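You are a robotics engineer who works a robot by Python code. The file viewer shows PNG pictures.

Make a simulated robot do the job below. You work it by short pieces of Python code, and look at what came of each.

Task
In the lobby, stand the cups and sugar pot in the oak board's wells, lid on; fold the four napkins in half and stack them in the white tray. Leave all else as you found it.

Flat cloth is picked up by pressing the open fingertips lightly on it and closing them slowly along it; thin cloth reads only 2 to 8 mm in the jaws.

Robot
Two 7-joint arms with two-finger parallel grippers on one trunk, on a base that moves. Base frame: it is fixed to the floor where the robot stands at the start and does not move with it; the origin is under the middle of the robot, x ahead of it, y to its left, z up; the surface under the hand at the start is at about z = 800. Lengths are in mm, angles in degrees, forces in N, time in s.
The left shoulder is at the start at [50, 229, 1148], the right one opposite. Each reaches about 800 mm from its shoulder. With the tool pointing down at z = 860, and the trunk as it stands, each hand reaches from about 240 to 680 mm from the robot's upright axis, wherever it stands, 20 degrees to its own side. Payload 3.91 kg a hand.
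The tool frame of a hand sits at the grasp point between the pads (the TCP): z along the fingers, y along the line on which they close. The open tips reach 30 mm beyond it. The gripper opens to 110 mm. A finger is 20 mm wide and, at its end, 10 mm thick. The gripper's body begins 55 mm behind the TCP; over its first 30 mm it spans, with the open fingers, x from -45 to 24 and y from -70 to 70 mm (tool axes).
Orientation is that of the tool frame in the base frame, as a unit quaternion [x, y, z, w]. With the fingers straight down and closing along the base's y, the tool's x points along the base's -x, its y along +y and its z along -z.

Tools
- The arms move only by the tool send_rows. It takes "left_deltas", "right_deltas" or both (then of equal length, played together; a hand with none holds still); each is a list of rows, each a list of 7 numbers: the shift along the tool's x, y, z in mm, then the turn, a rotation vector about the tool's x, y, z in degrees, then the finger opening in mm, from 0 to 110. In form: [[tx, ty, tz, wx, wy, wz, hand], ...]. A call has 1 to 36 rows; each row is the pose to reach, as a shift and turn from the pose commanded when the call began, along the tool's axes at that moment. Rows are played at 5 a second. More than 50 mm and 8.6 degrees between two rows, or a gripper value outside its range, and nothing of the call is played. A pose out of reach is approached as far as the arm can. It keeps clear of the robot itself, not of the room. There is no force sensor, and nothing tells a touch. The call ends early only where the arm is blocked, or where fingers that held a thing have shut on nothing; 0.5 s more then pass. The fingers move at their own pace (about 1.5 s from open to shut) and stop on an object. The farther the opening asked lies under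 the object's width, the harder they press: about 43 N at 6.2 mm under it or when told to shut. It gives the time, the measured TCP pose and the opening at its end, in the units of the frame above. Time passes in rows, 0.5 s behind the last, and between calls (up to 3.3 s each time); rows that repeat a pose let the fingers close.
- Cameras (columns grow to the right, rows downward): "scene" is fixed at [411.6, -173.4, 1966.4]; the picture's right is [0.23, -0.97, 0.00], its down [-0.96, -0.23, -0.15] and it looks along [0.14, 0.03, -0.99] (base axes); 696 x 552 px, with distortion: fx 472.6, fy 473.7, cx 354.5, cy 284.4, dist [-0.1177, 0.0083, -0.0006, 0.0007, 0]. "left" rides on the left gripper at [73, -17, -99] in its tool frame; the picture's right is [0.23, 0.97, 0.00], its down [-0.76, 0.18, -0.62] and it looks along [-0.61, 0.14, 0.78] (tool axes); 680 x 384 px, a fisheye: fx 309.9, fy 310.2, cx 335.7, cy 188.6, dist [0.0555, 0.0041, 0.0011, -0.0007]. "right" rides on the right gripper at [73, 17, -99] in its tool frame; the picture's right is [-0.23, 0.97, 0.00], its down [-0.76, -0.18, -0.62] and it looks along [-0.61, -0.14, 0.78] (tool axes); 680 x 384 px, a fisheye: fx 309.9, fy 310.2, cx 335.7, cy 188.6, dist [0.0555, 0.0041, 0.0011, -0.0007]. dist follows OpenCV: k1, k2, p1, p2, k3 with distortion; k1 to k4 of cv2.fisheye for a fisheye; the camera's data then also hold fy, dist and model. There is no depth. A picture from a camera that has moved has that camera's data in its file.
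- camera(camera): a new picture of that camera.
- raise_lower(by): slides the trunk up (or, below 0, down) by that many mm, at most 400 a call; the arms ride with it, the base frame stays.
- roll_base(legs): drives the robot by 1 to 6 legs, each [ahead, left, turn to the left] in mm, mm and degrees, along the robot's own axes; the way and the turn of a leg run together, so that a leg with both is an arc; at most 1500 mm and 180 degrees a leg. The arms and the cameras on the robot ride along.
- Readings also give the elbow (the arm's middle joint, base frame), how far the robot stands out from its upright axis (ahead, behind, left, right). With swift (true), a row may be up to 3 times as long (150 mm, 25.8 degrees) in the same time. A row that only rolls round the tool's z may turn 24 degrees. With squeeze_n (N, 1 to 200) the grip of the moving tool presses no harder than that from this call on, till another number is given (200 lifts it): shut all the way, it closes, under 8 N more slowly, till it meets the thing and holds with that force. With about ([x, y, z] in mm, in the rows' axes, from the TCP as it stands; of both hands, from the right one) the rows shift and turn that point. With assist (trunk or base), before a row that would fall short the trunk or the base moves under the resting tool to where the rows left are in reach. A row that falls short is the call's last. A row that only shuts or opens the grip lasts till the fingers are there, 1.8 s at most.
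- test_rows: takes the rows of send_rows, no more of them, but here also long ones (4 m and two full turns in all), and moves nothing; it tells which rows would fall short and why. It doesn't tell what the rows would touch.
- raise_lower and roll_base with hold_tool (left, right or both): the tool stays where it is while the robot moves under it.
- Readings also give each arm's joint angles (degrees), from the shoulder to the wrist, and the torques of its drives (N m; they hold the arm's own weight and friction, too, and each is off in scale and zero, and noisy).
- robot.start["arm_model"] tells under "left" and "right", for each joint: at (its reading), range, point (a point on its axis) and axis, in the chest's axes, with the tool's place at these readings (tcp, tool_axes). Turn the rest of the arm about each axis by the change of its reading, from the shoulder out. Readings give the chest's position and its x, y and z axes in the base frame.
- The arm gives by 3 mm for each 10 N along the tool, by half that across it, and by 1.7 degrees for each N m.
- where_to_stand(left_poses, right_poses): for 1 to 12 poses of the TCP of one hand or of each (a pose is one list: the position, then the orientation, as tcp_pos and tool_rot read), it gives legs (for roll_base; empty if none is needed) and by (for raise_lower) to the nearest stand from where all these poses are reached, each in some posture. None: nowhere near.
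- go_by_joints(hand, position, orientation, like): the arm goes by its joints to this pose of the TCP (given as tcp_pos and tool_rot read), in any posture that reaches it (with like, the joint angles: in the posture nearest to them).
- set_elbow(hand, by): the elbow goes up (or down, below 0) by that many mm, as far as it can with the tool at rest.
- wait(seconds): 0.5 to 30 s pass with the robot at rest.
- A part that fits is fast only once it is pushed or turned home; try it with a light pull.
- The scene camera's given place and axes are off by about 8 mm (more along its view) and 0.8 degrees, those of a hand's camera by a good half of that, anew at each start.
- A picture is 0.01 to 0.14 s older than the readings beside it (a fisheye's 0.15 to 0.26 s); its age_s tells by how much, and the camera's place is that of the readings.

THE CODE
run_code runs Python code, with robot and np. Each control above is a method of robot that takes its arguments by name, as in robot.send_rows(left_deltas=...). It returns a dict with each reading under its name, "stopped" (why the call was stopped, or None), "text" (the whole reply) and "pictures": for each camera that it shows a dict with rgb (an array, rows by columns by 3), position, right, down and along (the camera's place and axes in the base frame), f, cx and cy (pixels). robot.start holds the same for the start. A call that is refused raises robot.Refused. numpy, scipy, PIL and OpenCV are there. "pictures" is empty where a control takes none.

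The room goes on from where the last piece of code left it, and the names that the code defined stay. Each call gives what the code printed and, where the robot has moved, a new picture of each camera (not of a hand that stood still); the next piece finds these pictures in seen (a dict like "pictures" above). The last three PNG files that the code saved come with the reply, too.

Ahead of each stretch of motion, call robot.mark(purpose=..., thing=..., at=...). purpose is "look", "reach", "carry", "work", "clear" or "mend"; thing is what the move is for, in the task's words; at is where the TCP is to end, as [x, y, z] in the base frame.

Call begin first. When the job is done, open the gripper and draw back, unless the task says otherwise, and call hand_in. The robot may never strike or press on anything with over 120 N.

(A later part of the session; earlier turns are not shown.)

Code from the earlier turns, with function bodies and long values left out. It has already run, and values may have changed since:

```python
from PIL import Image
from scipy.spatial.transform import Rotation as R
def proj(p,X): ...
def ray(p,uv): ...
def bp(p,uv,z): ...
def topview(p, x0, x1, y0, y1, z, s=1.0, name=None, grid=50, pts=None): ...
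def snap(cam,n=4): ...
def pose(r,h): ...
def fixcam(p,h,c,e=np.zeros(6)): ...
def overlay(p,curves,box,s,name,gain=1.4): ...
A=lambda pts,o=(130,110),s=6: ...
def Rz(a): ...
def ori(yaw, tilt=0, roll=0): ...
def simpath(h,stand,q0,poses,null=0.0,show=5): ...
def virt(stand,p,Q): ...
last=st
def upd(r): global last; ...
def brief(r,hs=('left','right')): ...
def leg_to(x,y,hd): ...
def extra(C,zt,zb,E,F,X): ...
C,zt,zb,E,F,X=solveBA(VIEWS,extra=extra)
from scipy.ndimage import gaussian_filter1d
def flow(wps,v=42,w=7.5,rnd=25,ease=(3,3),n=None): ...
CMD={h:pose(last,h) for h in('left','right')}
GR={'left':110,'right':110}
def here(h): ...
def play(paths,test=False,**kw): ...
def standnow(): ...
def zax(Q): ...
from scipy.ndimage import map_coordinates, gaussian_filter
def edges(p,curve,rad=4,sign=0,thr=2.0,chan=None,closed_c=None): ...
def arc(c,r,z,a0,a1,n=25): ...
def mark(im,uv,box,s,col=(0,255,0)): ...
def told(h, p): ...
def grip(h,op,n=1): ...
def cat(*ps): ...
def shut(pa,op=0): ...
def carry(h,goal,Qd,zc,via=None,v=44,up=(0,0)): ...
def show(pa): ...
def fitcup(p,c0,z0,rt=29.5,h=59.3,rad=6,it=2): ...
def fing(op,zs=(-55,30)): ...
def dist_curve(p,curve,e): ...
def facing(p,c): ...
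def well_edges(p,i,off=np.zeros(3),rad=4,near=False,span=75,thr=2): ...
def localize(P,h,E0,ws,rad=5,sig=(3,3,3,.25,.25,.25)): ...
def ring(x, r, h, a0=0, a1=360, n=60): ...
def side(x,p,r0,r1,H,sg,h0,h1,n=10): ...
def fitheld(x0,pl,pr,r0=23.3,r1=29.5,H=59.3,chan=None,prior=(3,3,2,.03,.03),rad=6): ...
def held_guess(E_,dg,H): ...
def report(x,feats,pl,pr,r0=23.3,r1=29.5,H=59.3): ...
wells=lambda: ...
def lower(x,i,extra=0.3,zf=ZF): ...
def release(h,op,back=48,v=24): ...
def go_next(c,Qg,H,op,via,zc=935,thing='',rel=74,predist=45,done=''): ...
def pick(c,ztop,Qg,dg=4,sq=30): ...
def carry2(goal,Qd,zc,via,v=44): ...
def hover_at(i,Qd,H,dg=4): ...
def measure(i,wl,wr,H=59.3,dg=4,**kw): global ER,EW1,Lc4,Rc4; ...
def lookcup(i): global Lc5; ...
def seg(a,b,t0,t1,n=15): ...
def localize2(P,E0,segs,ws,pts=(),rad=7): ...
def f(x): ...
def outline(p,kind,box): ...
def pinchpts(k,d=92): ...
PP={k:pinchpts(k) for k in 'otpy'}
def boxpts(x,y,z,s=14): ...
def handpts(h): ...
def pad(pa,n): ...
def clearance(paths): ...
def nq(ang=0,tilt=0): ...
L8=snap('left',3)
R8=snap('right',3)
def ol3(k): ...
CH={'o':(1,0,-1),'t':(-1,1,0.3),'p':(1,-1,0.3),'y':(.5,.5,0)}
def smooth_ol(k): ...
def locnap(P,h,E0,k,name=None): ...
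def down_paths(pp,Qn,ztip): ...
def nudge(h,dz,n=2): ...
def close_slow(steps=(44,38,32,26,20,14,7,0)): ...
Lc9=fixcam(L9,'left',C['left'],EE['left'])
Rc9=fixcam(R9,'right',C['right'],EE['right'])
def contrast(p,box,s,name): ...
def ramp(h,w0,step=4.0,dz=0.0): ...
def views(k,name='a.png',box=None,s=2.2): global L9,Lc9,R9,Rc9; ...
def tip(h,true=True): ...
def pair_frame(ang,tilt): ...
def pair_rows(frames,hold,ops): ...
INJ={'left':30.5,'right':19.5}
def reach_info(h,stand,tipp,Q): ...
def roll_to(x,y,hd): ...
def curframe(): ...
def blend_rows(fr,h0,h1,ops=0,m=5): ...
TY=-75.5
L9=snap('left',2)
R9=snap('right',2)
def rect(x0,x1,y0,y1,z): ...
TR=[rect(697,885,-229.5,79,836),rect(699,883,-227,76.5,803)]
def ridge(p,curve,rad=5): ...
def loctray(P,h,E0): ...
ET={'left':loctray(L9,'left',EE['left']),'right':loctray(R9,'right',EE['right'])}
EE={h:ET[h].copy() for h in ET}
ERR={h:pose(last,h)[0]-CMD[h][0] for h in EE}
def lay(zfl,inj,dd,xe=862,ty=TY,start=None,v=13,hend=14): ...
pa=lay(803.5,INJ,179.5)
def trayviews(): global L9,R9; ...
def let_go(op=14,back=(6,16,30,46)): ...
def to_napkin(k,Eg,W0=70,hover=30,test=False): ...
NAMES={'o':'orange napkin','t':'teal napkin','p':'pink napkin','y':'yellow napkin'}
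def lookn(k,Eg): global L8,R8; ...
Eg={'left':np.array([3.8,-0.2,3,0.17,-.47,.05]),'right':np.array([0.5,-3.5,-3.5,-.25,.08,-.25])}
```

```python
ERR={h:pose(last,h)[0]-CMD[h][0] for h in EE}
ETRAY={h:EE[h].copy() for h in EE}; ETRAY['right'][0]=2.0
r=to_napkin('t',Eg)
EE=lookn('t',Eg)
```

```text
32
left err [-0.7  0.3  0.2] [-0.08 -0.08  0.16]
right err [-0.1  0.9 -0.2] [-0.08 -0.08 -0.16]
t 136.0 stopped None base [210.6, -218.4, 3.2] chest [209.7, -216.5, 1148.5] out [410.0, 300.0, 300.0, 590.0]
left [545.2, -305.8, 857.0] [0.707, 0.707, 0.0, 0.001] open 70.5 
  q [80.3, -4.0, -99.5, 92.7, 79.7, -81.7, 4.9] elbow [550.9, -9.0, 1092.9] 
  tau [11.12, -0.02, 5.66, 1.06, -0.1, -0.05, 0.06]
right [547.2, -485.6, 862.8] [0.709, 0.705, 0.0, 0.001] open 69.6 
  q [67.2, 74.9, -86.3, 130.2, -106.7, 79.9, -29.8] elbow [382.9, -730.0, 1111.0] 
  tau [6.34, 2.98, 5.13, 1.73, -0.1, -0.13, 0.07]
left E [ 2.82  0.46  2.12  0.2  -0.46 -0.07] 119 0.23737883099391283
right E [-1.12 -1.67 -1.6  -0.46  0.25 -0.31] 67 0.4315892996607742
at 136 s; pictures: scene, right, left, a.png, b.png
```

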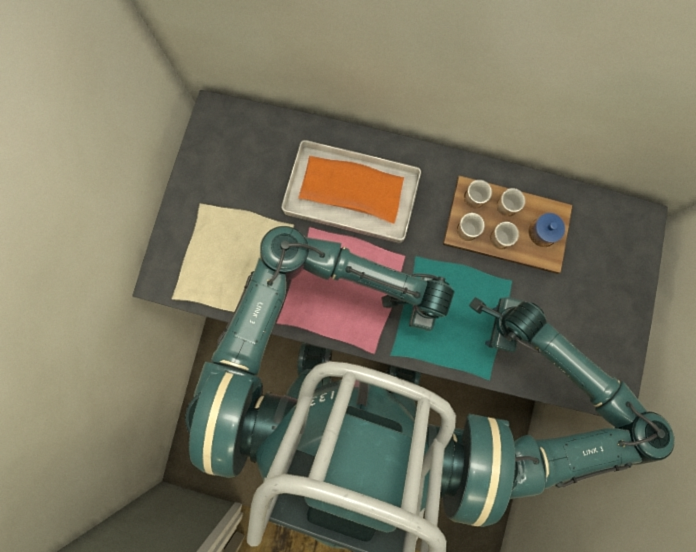

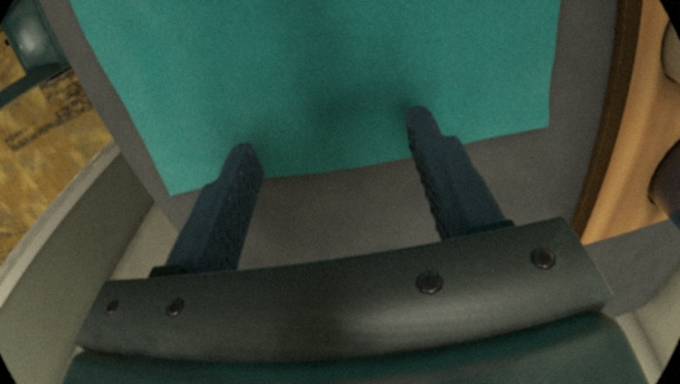

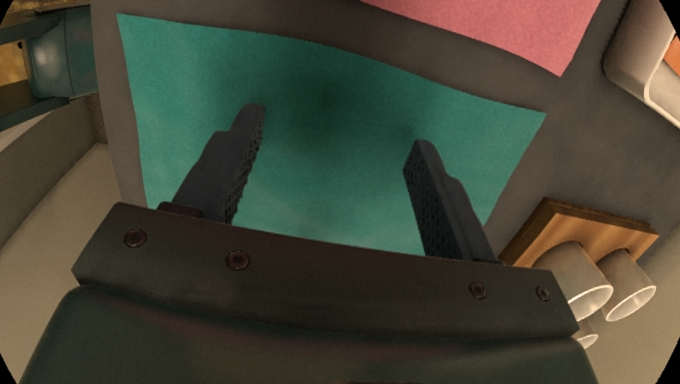

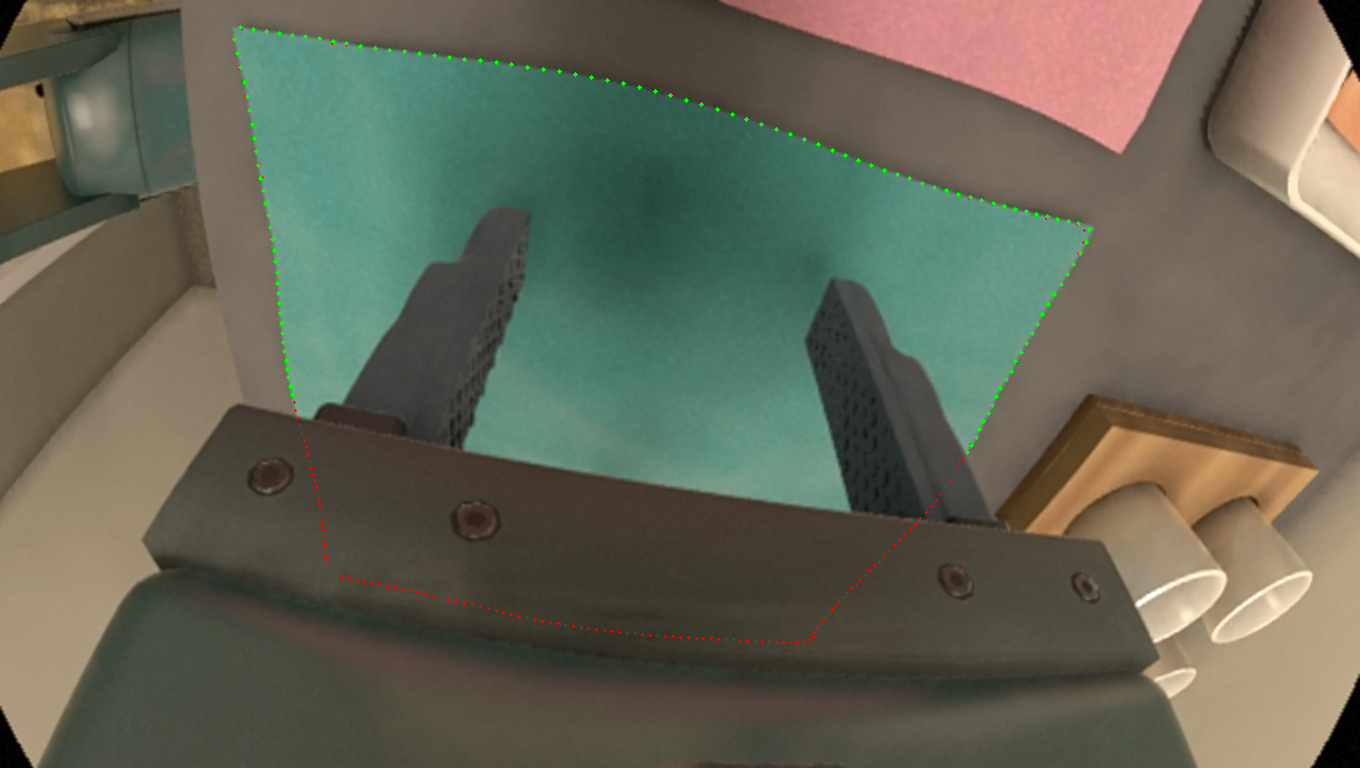

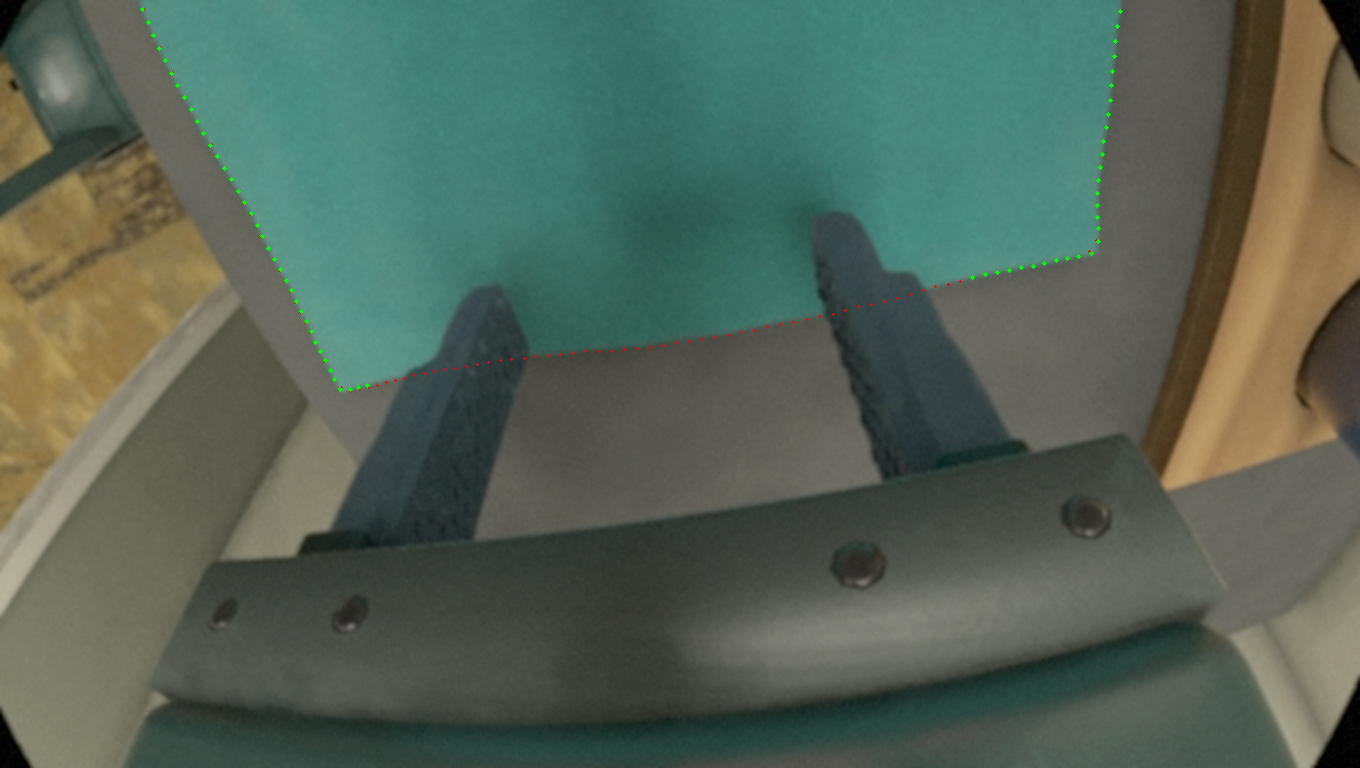

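```python
def down2(k,zcmd):
    pp,ang=PP[k]; out={}
    for h in pp:
        Qh=R.from_rotvec(np.radians([-EE[h][3],-EE[h][4],0]))*nq(ang)
        err=pose(last,h)[0]-CMD[h][0]; t=np.r_[pp[h]-EE[h][:2]-err[:2],zcmd[h]]; p0=CMD[h][0]; hh=p0[2]-t[2]
        out[h]=([(np.r_[t[:2]+(p0[:2]-t[:2])*w,t[2]+hh*f_],Qh) for f_,w in((.65,.4),(.32,0),(.15,0),(.06,0),(0,0))],[GR[h]]*5)
    return out
r=play(down2('t',{'left':826.5,'right':828.3}))
```

```text
left err [-0.5  0.9  2.8] [-0.04 -0.06  0.16]
right err [0.2 0.9 4.2] [-0.14 -0.08 -0.16]
t 137.1 stopped None base [210.5, -218.4, 3.2] chest [208.5, -216.0, 1148.8] out [400.0, 300.0, 300.0, 580.0]
left [547.2, -304.8, 829.3] [0.707, 0.707, -0.004, -0.001] open 70.2 
  q [77.3, -4.2, -101.6, 90.1, 77.6, -79.3, 3.2] elbow [547.0, -10.2, 1076.9] 
  tau [9.8, -1.23, 4.67, 0.92, -0.01, -0.08, -0.01]
right [549.3, -487.3, 832.5] [0.709, 0.705, 0.004, 0.0] open 69.6 
  q [63.5, 73.6, -88.2, 127.1, -110.6, 75.6, -30.4] elbow [385.0, -728.0, 1102.1] 
  tau [4.24, 2.34, 3.4, 0.44, -0.27, -0.57, 0.08]
at 137 s; pictures: scene, right, left
```

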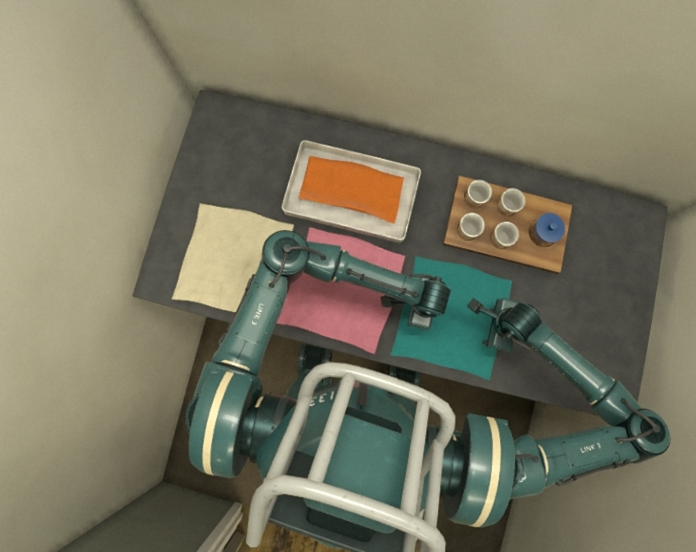

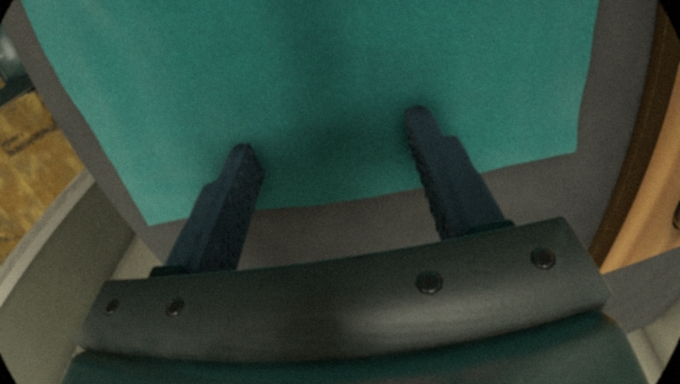

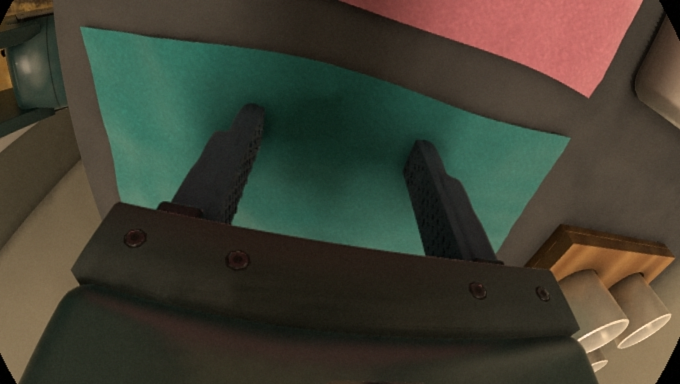

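```python
robot.mark(purpose='work',thing='teal napkin',at=[float(v) for v in CMD['left'][0]])
r=play({'left':ramp('left',70,4,0.8),'right':ramp('right',70,4,-0.6)})
def halves(k):
    out={}
    for h,p in(('left',Lc9),('right',Rc9)):
        t=tip(h); ang=np.radians(PP[k][1]); u=np.array([np.cos(ang),np.sin(ang),0]); s=np.arange(55,135,.25); res=[]
        for sg in(1,-1):
            P_=np.r_[t[:2],zt+2]+sg*s[:,None]*u; uv=proj(p,P_); g=gaussian_filter(p['rgb'].astype(float)@np.array(CH[k],float),.7)
            v=map_coordinates(g,[uv[:,1],uv[:,0]],order=1); res.append(s[np.argmin(gaussian_filter1d(v,4,order=1))])
        out[h]=res; print(h,'far, near',res)
    return out
views('t'); hv=halves('t'); contrast(L9,(200,40,480,260),4,'b.png')
```

```text
left err [-1.9  0.   3.6] [-0.12  0.19 -0.16]
right err [0.3 1.9 3.8] [-0.05 -0.16 -0.  ]
t 144.3 stopped stopped in row 16 (left hand): the held thing left the tool; the commanded pose is now the measured one base [210.6, -218.4, 3.2] chest [209.1, -216.4, 1148.1] out [410.0, 300.0, 300.0, 580.0]
left [545.8, -305.7, 829.3] [0.709, 0.705, -0.006, -0.002] open 5.7 
  q [77.3, -4.2, -101.5, 90.4, 77.6, -79.5, 3.3] elbow [547.0, -10.2, 1076.9] 
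  tau [11.17, -0.62, 5.55, 1.34, -0.09, 0.0, -0.01]
right [549.4, -486.3, 832.7] [0.708, 0.706, 0.005, 0.0] open 5.4 
  q [63.4, 73.6, -88.0, 127.4, -110.8, 75.6, -30.3] elbow [385.1, -728.1, 1101.0] 
  tau [6.19, 2.97, 4.88, 0.99, -0.09, -0.29, 0.03]
left far, near [np.float64(117.75), np.float64(94.75)]
right far, near [np.float64(88.25), np.float64(94.5)]
at 144 s; pictures: scene, right, left, a.png, b.png
```

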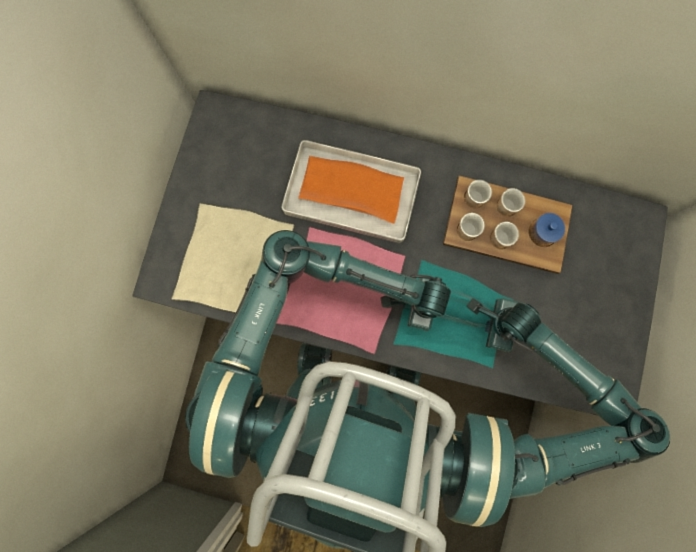

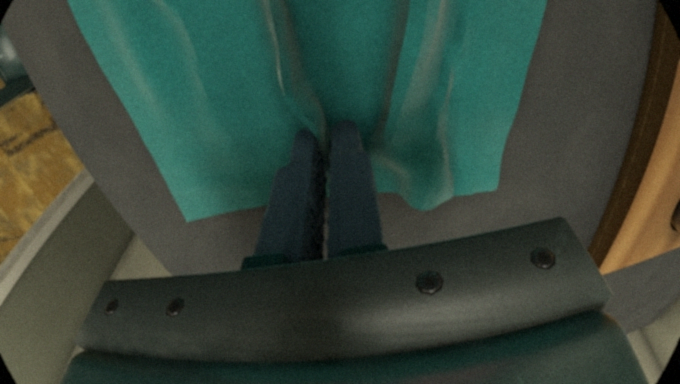

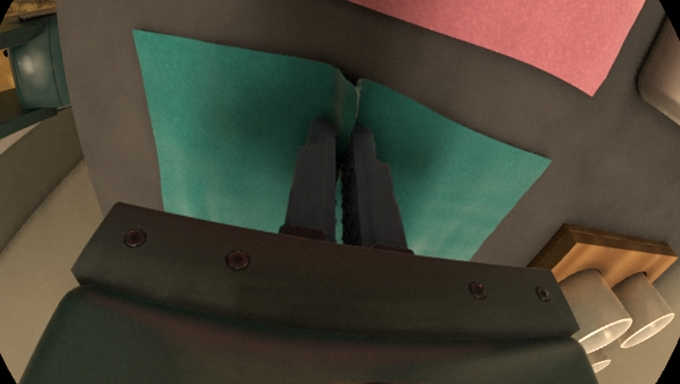

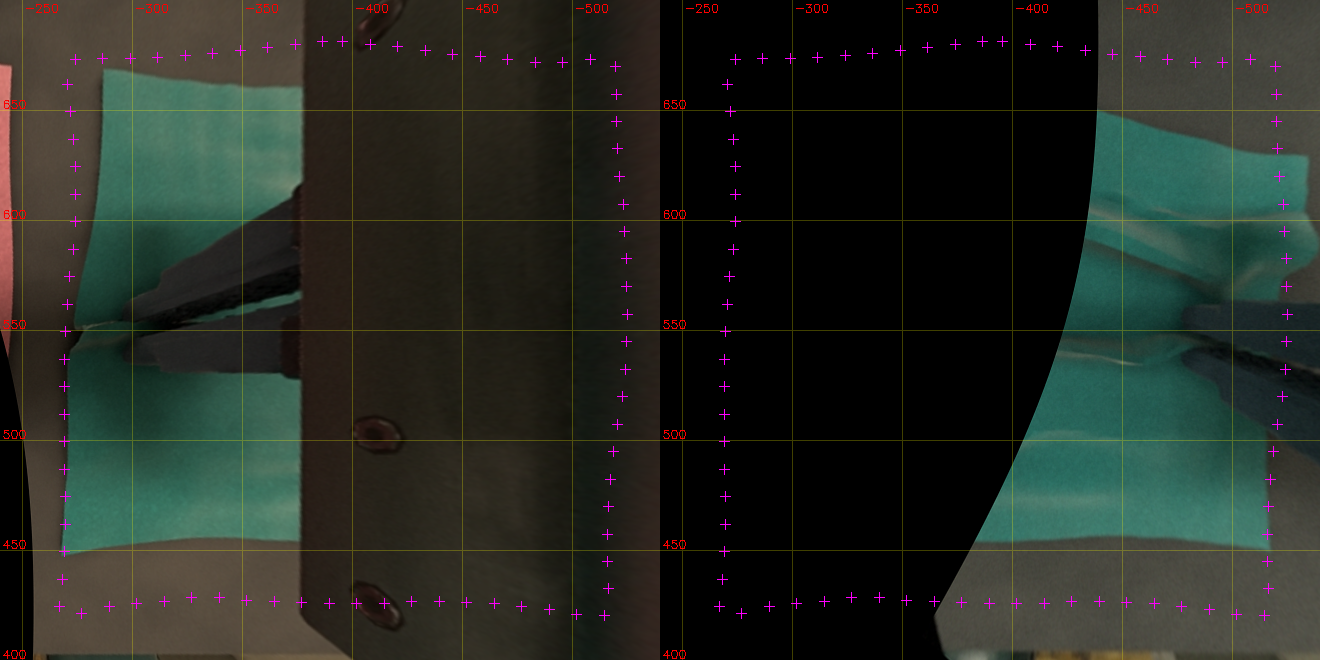

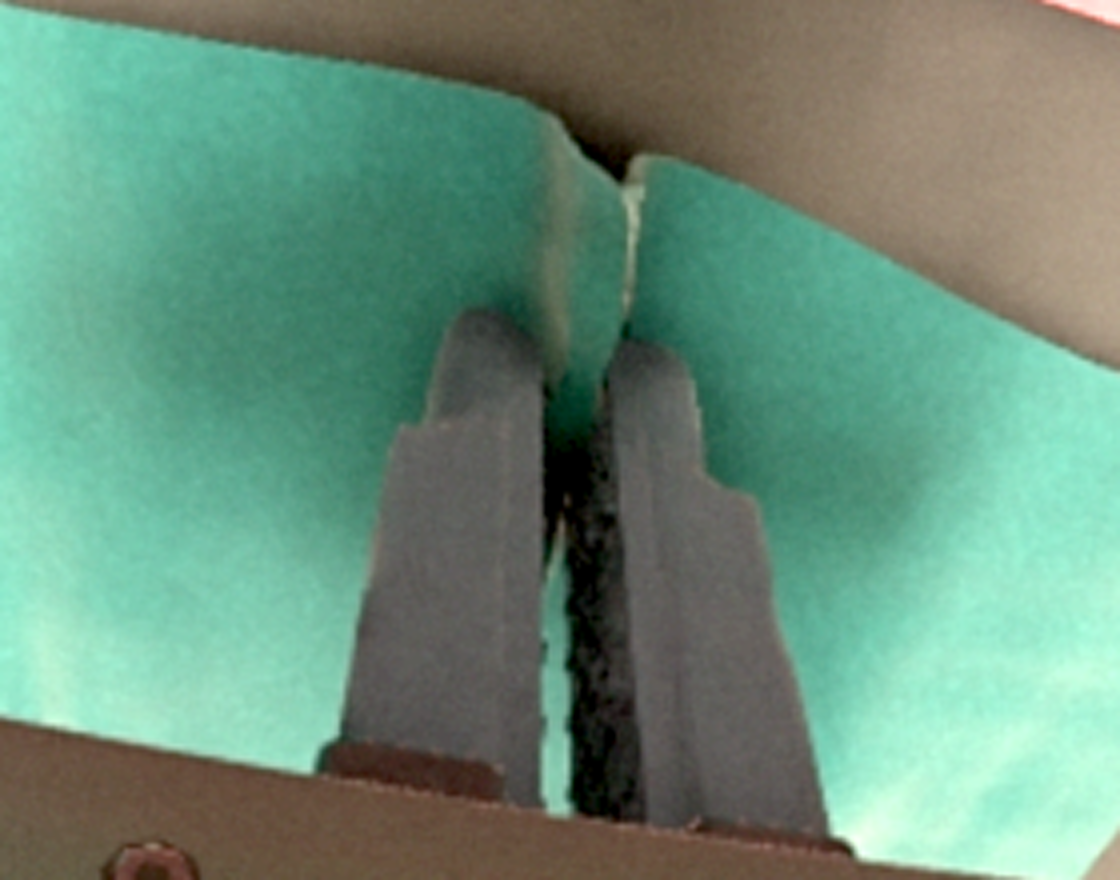

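```python
R9=snap('right',6); contrast(R9,(170,0,560,260),3,'a.png')
S9=fixcam(snap('scene',5),'scene',C['scene']); im=topview(S9,400,700,-560,-240,zt+2,3.5,None,grid=0); 
g=im.astype(float); g=np.clip((g-30)/130,0,1)**0.9*255; Image.fromarray(g.astype(np.uint8)).save('b.png')
L9=snap('left',6); contrast(L9,(120,10,560,280),3,'c.png')
```

```text
at 144 s; pictures: a.png, b.png, c.png
```

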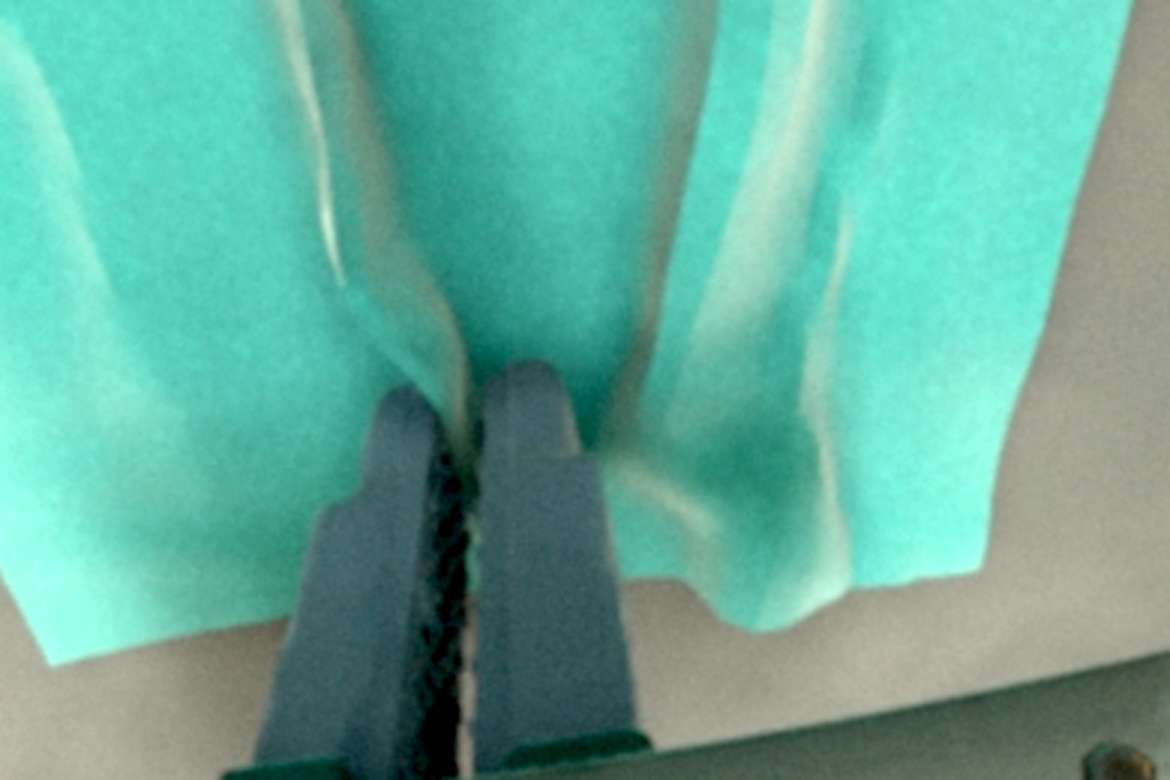

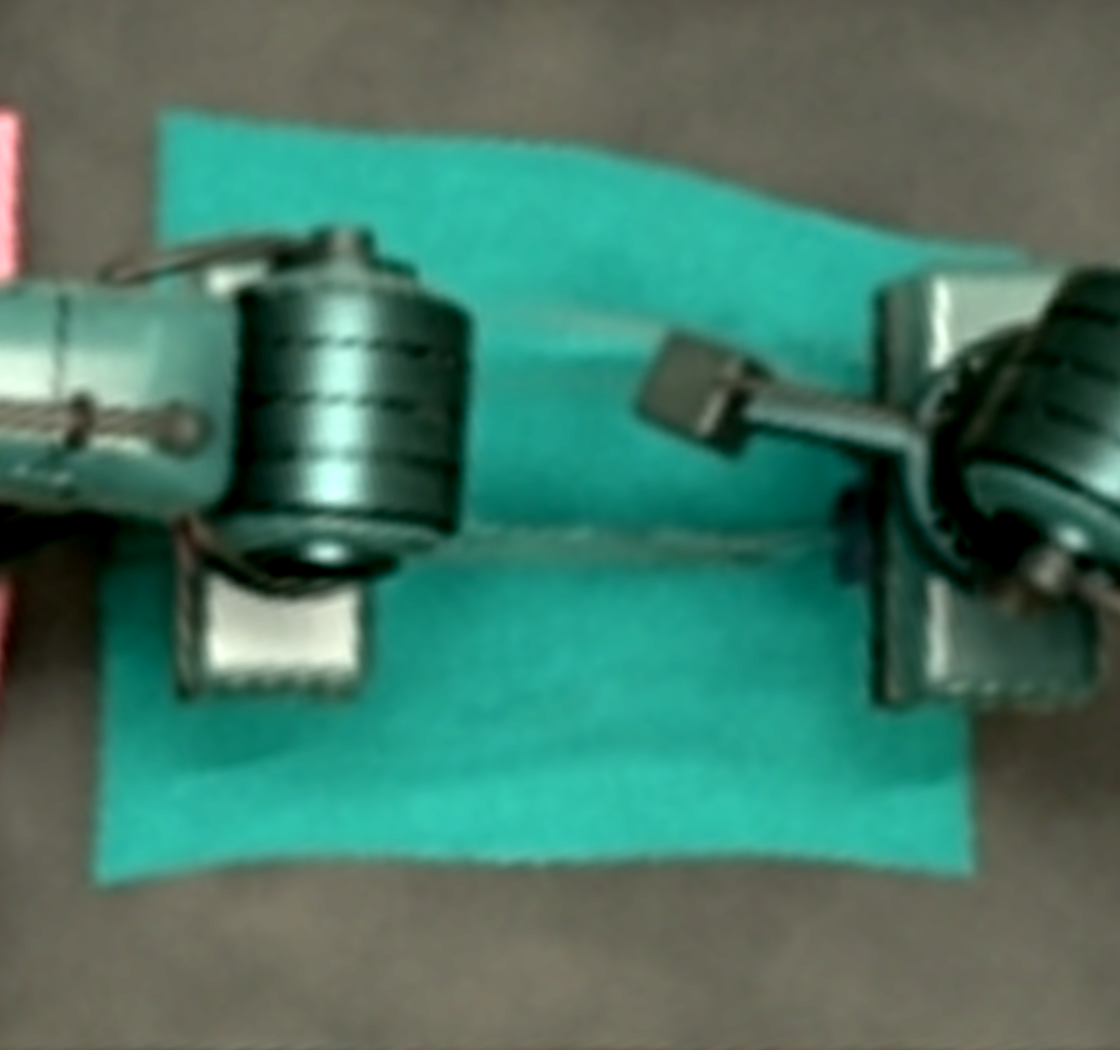

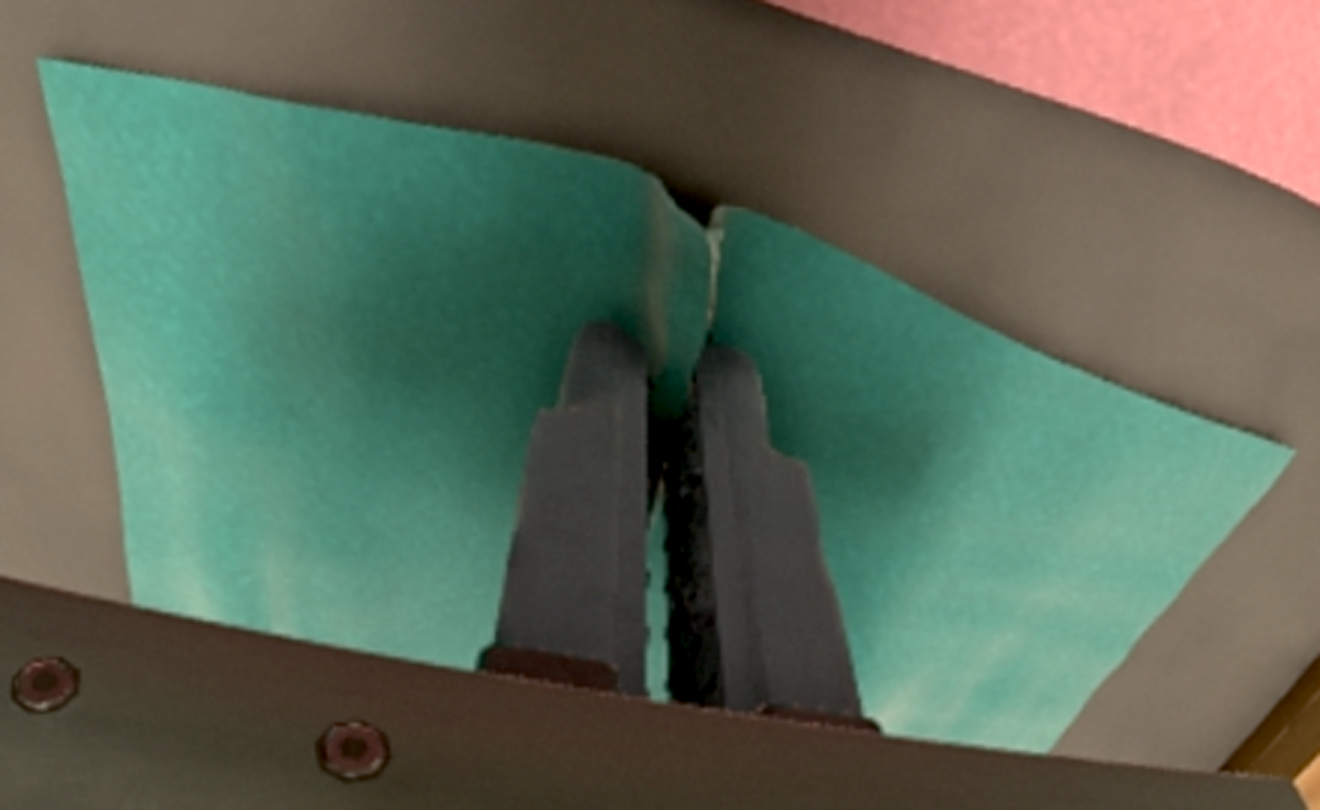

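```python
pts=A([(622,580),(680,578),(700,597),(720,612),(760,632),(800,622),(830,603),(850,588),(920,580),(980,570)],(170,0),3)
a,b=bp(Rc9,pts[0],zt+2),bp(Rc9,pts[-1],zt+2); print(a,b)
n=np.cross(b-a,[0,0,1]); d=ray(Rc9,pts); P_=Rc9['position']+d*(((a-Rc9['position'])@n)/(d@n))[:,None]
print(P_.round(1)); print('extra',np.linalg.norm(np.diff(P_,axis=0),axis=1).sum()-np.linalg.norm(b-a))
print('near corner',bp(Rc9,A((52,665),(170,0),3),zt+2),tip('right'),tip('left'))
```

```text
[ 563.71 -521.02  801.82] [ 629.09 -534.5   801.82]
[[ 563.7 -521.   801.8]
 [ 573.6 -523.1  801.7]
 [ 576.2 -523.6  806.9]
 [ 578.9 -524.2  810.8]
 [ 584.6 -525.3  816. ]
 [ 591.7 -526.8  814. ]
 [ 598.1 -528.1  809.5]
 [ 602.7 -529.1  805.7]
 [ 616.3 -531.9  804.1]
 [ 629.1 -534.5  801.8]]
extra 10.503226205265051
near corner [ 450.55 -516.75  801.82] [ 548.5  -487.76  801.1 ] [ 548.28 -305.41  801.42]
at 144 s; pictures: none, as the robot has not moved
```

```python
for h in CMD: CMD[h]=pose(last,h)
robot.mark(purpose='mend',thing='teal napkin',at=[560.,-305.,830.])
pl0,Ql,_=here('left'); pr0,Qr,_=here('right')
L_=([(pl0+[0,0,4],Ql),(pl0+[0,0,6],Ql),(pl0+[3,0,6],Ql),(pl0+[8,0,6],Ql),(pl0+[11.5,0,6],Ql)],[10,20,32,42,42])
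R_=([(pr0-[0,0,1.5],Qr)]*5,[0]*5)
r=play({'left':L_,'right':R_})
views('t'); hv=halves('t'); contrast(L9,(200,40,480,260),4,'b.png'); print(tip('left'))
```

```text
left err [ 0.2  0.1 -0.7] [-0.08 -0.08  0.16]
right err [-0.2  0.1  1.5] [-0.08 -0.08  0.08]
t 145.5 stopped None base [210.6, -218.4, 3.2] chest [209.1, -216.3, 1148.3] out [410.0, 300.0, 300.0, 580.0]
left [557.5, -305.6, 834.6] [0.708, 0.706, -0.006, -0.001] open 41.7 
  q [77.7, -4.1, -100.6, 88.6, 78.4, -79.8, 1.2] elbow [547.9, -9.1, 1079.0] 
  tau [11.57, -1.71, 5.84, 0.96, 0.02, -0.09, -0.02]
right [549.2, -486.2, 832.7] [0.708, 0.707, 0.005, 0.001] open 2.4 
  q [63.4, 73.5, -88.0, 127.4, -110.8, 75.7, -30.2] elbow [386.1, -728.0, 1100.9] 
  tau [6.09, 3.02, 4.22, 1.24, -0.11, -0.27, 0.07]
left far, near [np.float64(107.5), np.float64(105.0)]
right far, near [np.float64(89.5), np.float64(93.5)]
[ 560.02 -305.35  806.72]
at 146 s; pictures: scene, right, left, a.png, b.png
```

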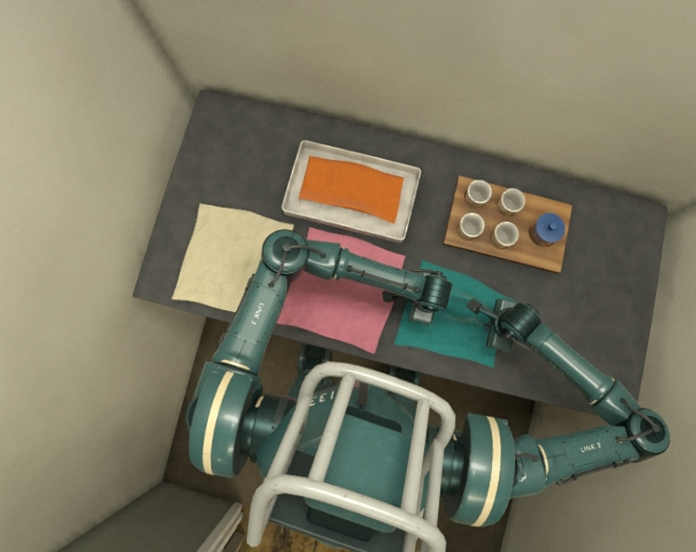

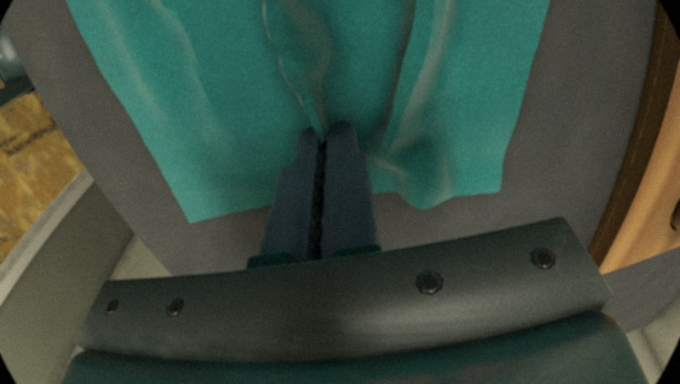

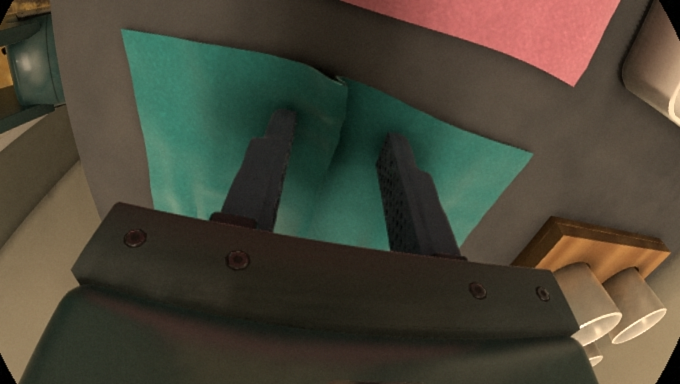

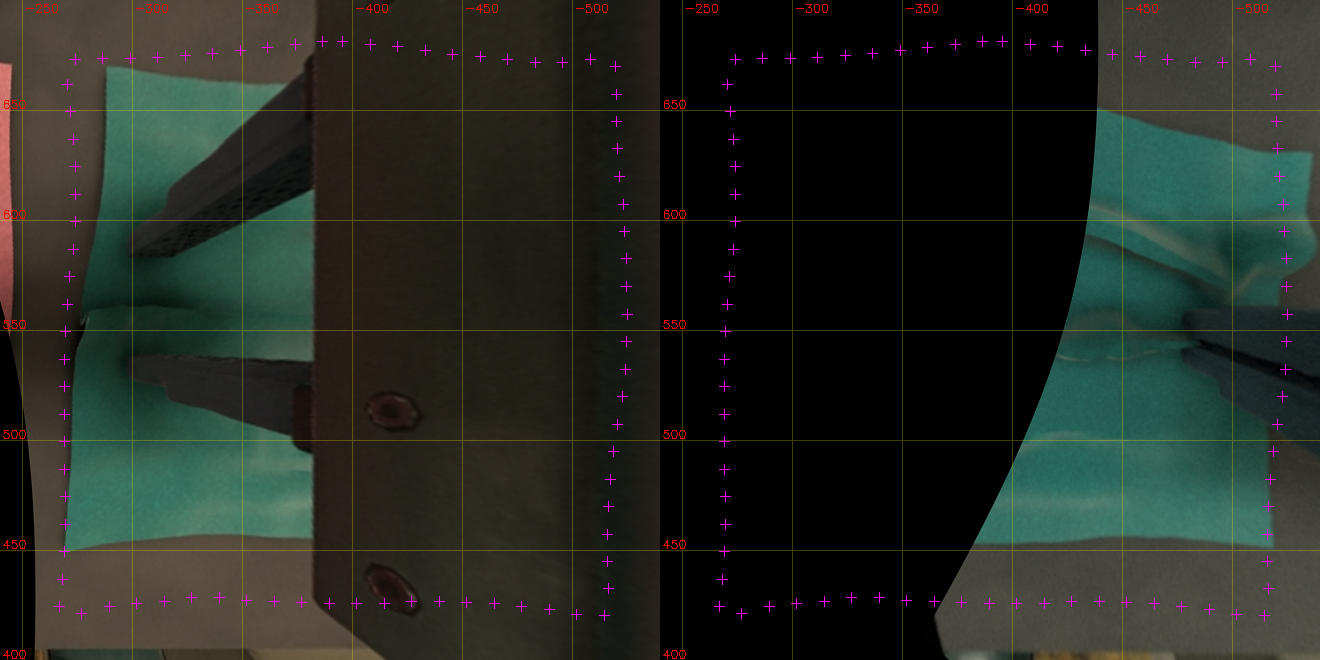

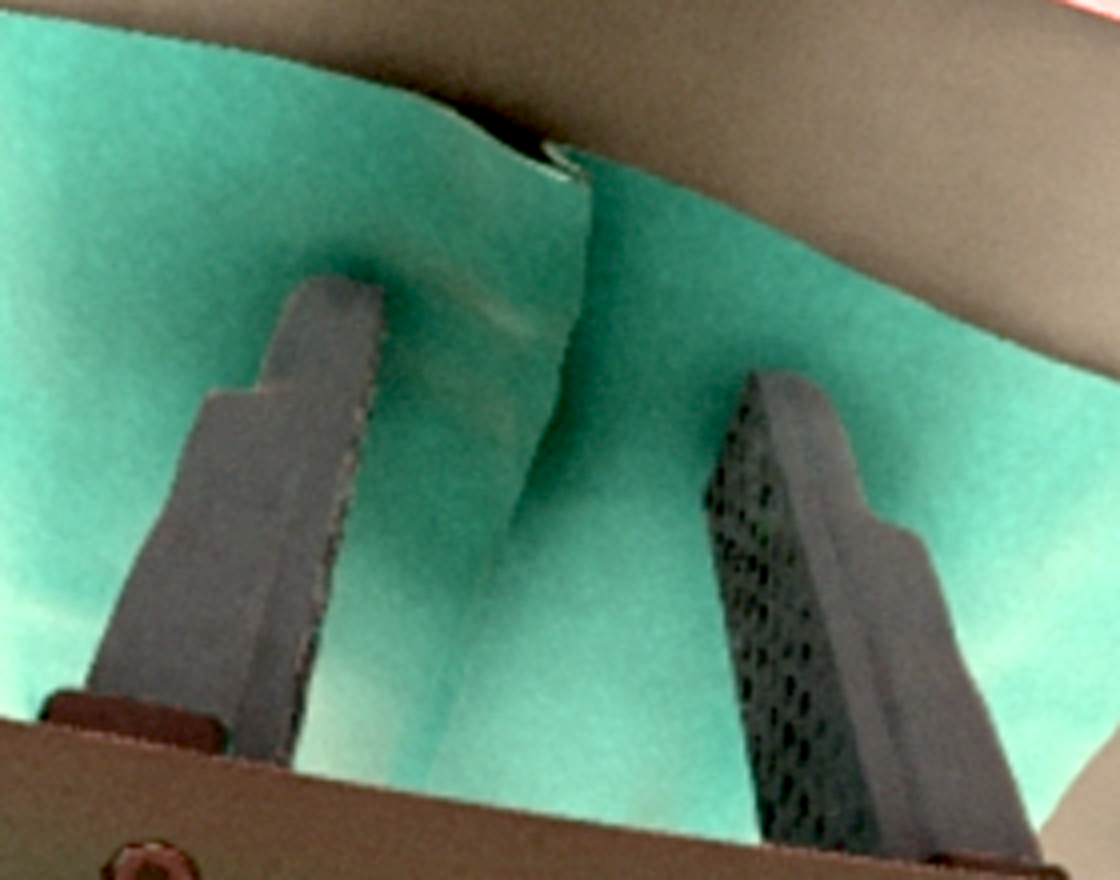

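```python
pl0,Ql,_=here('left'); t=np.r_[pl0[0]+1.0,pl0[1],826.4]
r=play({'left':([((pl0+t)/2,Ql),(t+[0,0,1],Ql),(t,Ql)],[42]*3)})
r=play({'left':ramp('left',42,4,0.6)})
views('t'); hv=halves('t'); contrast(L9,(200,40,480,260),4,'b.png'); print(tip('left'))
```

```text
left err [ 0.2 -0.5  2.5] [-0.08 -0.24  0.  ]
t 146.3 stopped None base [210.6, -218.4, 3.2] chest [208.8, -216.2, 1148.5] out [410.0, 300.0, 300.0, 580.0]
left [558.5, -306.2, 828.9] [0.709, 0.705, -0.005, 0.0] open 41.7 
  q [77.1, -4.3, -101.0, 87.9, 77.8, -79.4, 0.8] elbow [547.0, -10.0, 1075.8] 
  tau [9.54, -1.69, 4.09, 0.35, 0.0, 0.11, -0.06]
left err [ 0.1 -0.8  3.1] [-0.   -0.32 -0.16]
t 150.5 stopped None base [210.6, -218.4, 3.2] chest [208.6, -216.2, 1148.4] out [410.0, 300.0, 300.0, 580.0]
left [558.4, -306.5, 828.9] [0.71, 0.704, -0.004, 0.0] open 2.4 
  q [77.1, -4.4, -100.9, 87.8, 77.6, -79.5, 0.7] elbow [547.1, -11.1, 1075.9] 
  tau [9.48, -1.39, 3.67, 0.87, -0.03, 0.17, -0.02]
left far, near [np.float64(90.0), np.float64(94.0)]
right far, near [np.float64(87.75), np.float64(93.5)]
[ 561.05 -306.21  801.02]
at 151 s; pictures: scene, left, a.png, b.png
```

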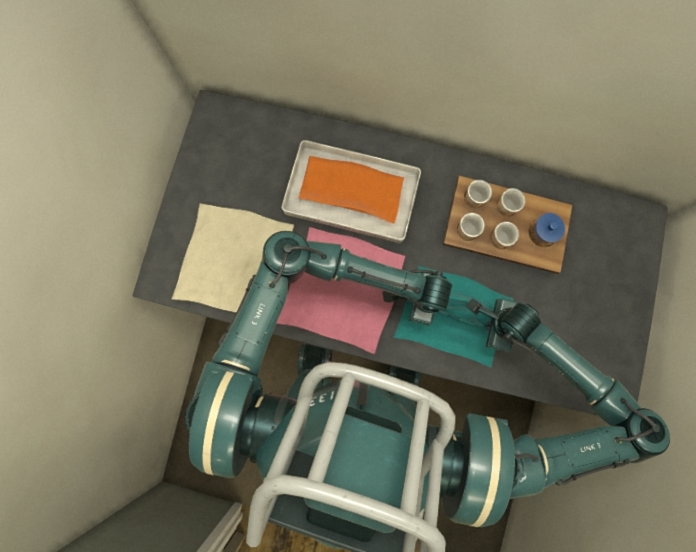

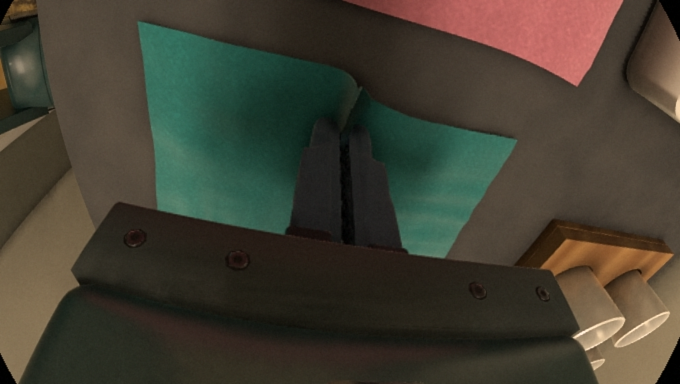

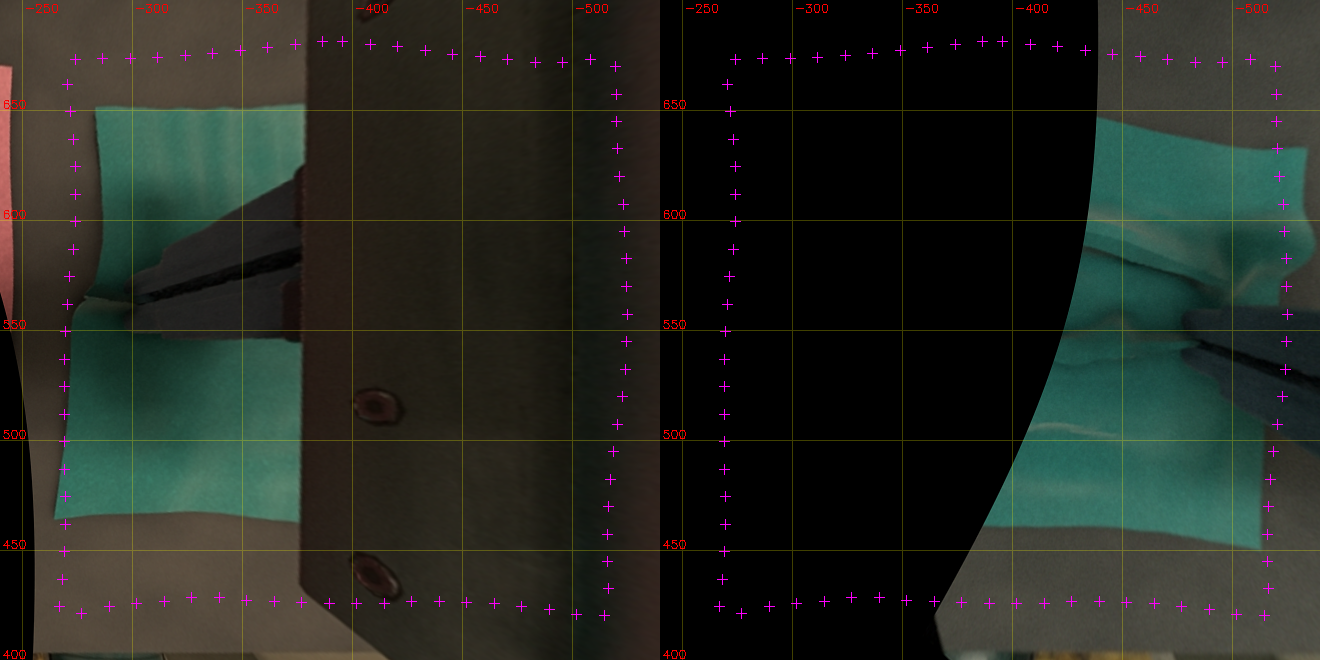

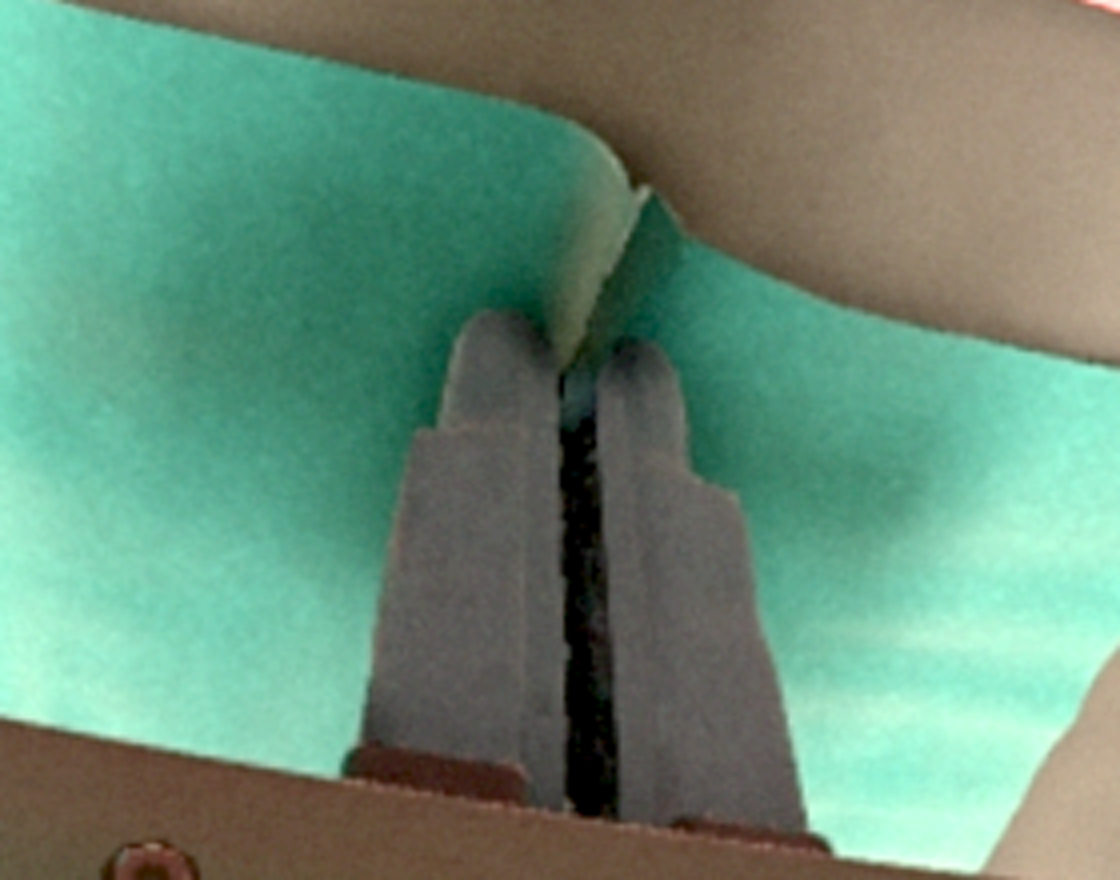

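```python
ERR={'left':np.array([0,-0.3,0.]),'right':np.array([-0.2,0.1,0])}
tl,tr=tip('left'),tip('right'); dd=np.linalg.norm((tl-tr)[:2]); a0=np.degrees(np.arctan2(-(tl-tr)[0],(tl-tr)[1])); print(tl,tr,dd,a0)
robot.mark(purpose='work',thing='teal napkin',at=[560.,-305.,980.])
pa={h:([(CMD[h][0]+[0,0,z],CMD[h][1]) for z in(5,13,24,35,44)],[0]*5) for h in CMD}
r=play(pa)
views('t'); hv=halves('t'); contrast(L9,(120,0,560,270),3,'b.png'); contrast(R9,(120,0,560,270),3,'c.png')
```

```text
[ 561.05 -306.21  801.02] [ 548.24 -487.6   801.1 ] 181.84407541404553 -4.038910053884419
left err [ 0.6 -0.1 -0.3] [-0.08 -0.24 -0.08]
right err [-0.5 -0.4 -0.7] [0. 0. 0.]
t 152.0 stopped None base [210.6, -218.4, 3.2] chest [209.4, -216.5, 1148.3] out [410.0, 300.0, 300.0, 590.0]
left [558.9, -305.8, 869.5] [0.71, 0.705, -0.005, 0.0] open 2.4 
  q [80.5, -3.5, -97.0, 90.8, 80.8, -83.3, 1.6] elbow [551.2, -6.1, 1095.0] 
  tau [11.95, -0.8, 5.8, 0.93, 0.02, -0.16, -0.06]
right [548.9, -486.7, 874.5] [0.708, 0.706, 0.005, 0.0] open 2.4 
  q [67.3, 75.8, -84.0, 130.7, -104.8, 81.0, -30.8] elbow [378.8, -731.8, 1113.2] 
  tau [6.89, 2.7, 5.95, 0.89, 0.01, -0.02, 0.04]
left far, near [np.float64(76.25), np.float64(79.5)]
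right far, near [np.float64(81.5), np.float64(76.75)]
at 152 s; pictures: scene, right, left, a.png, b.png, c.png
```

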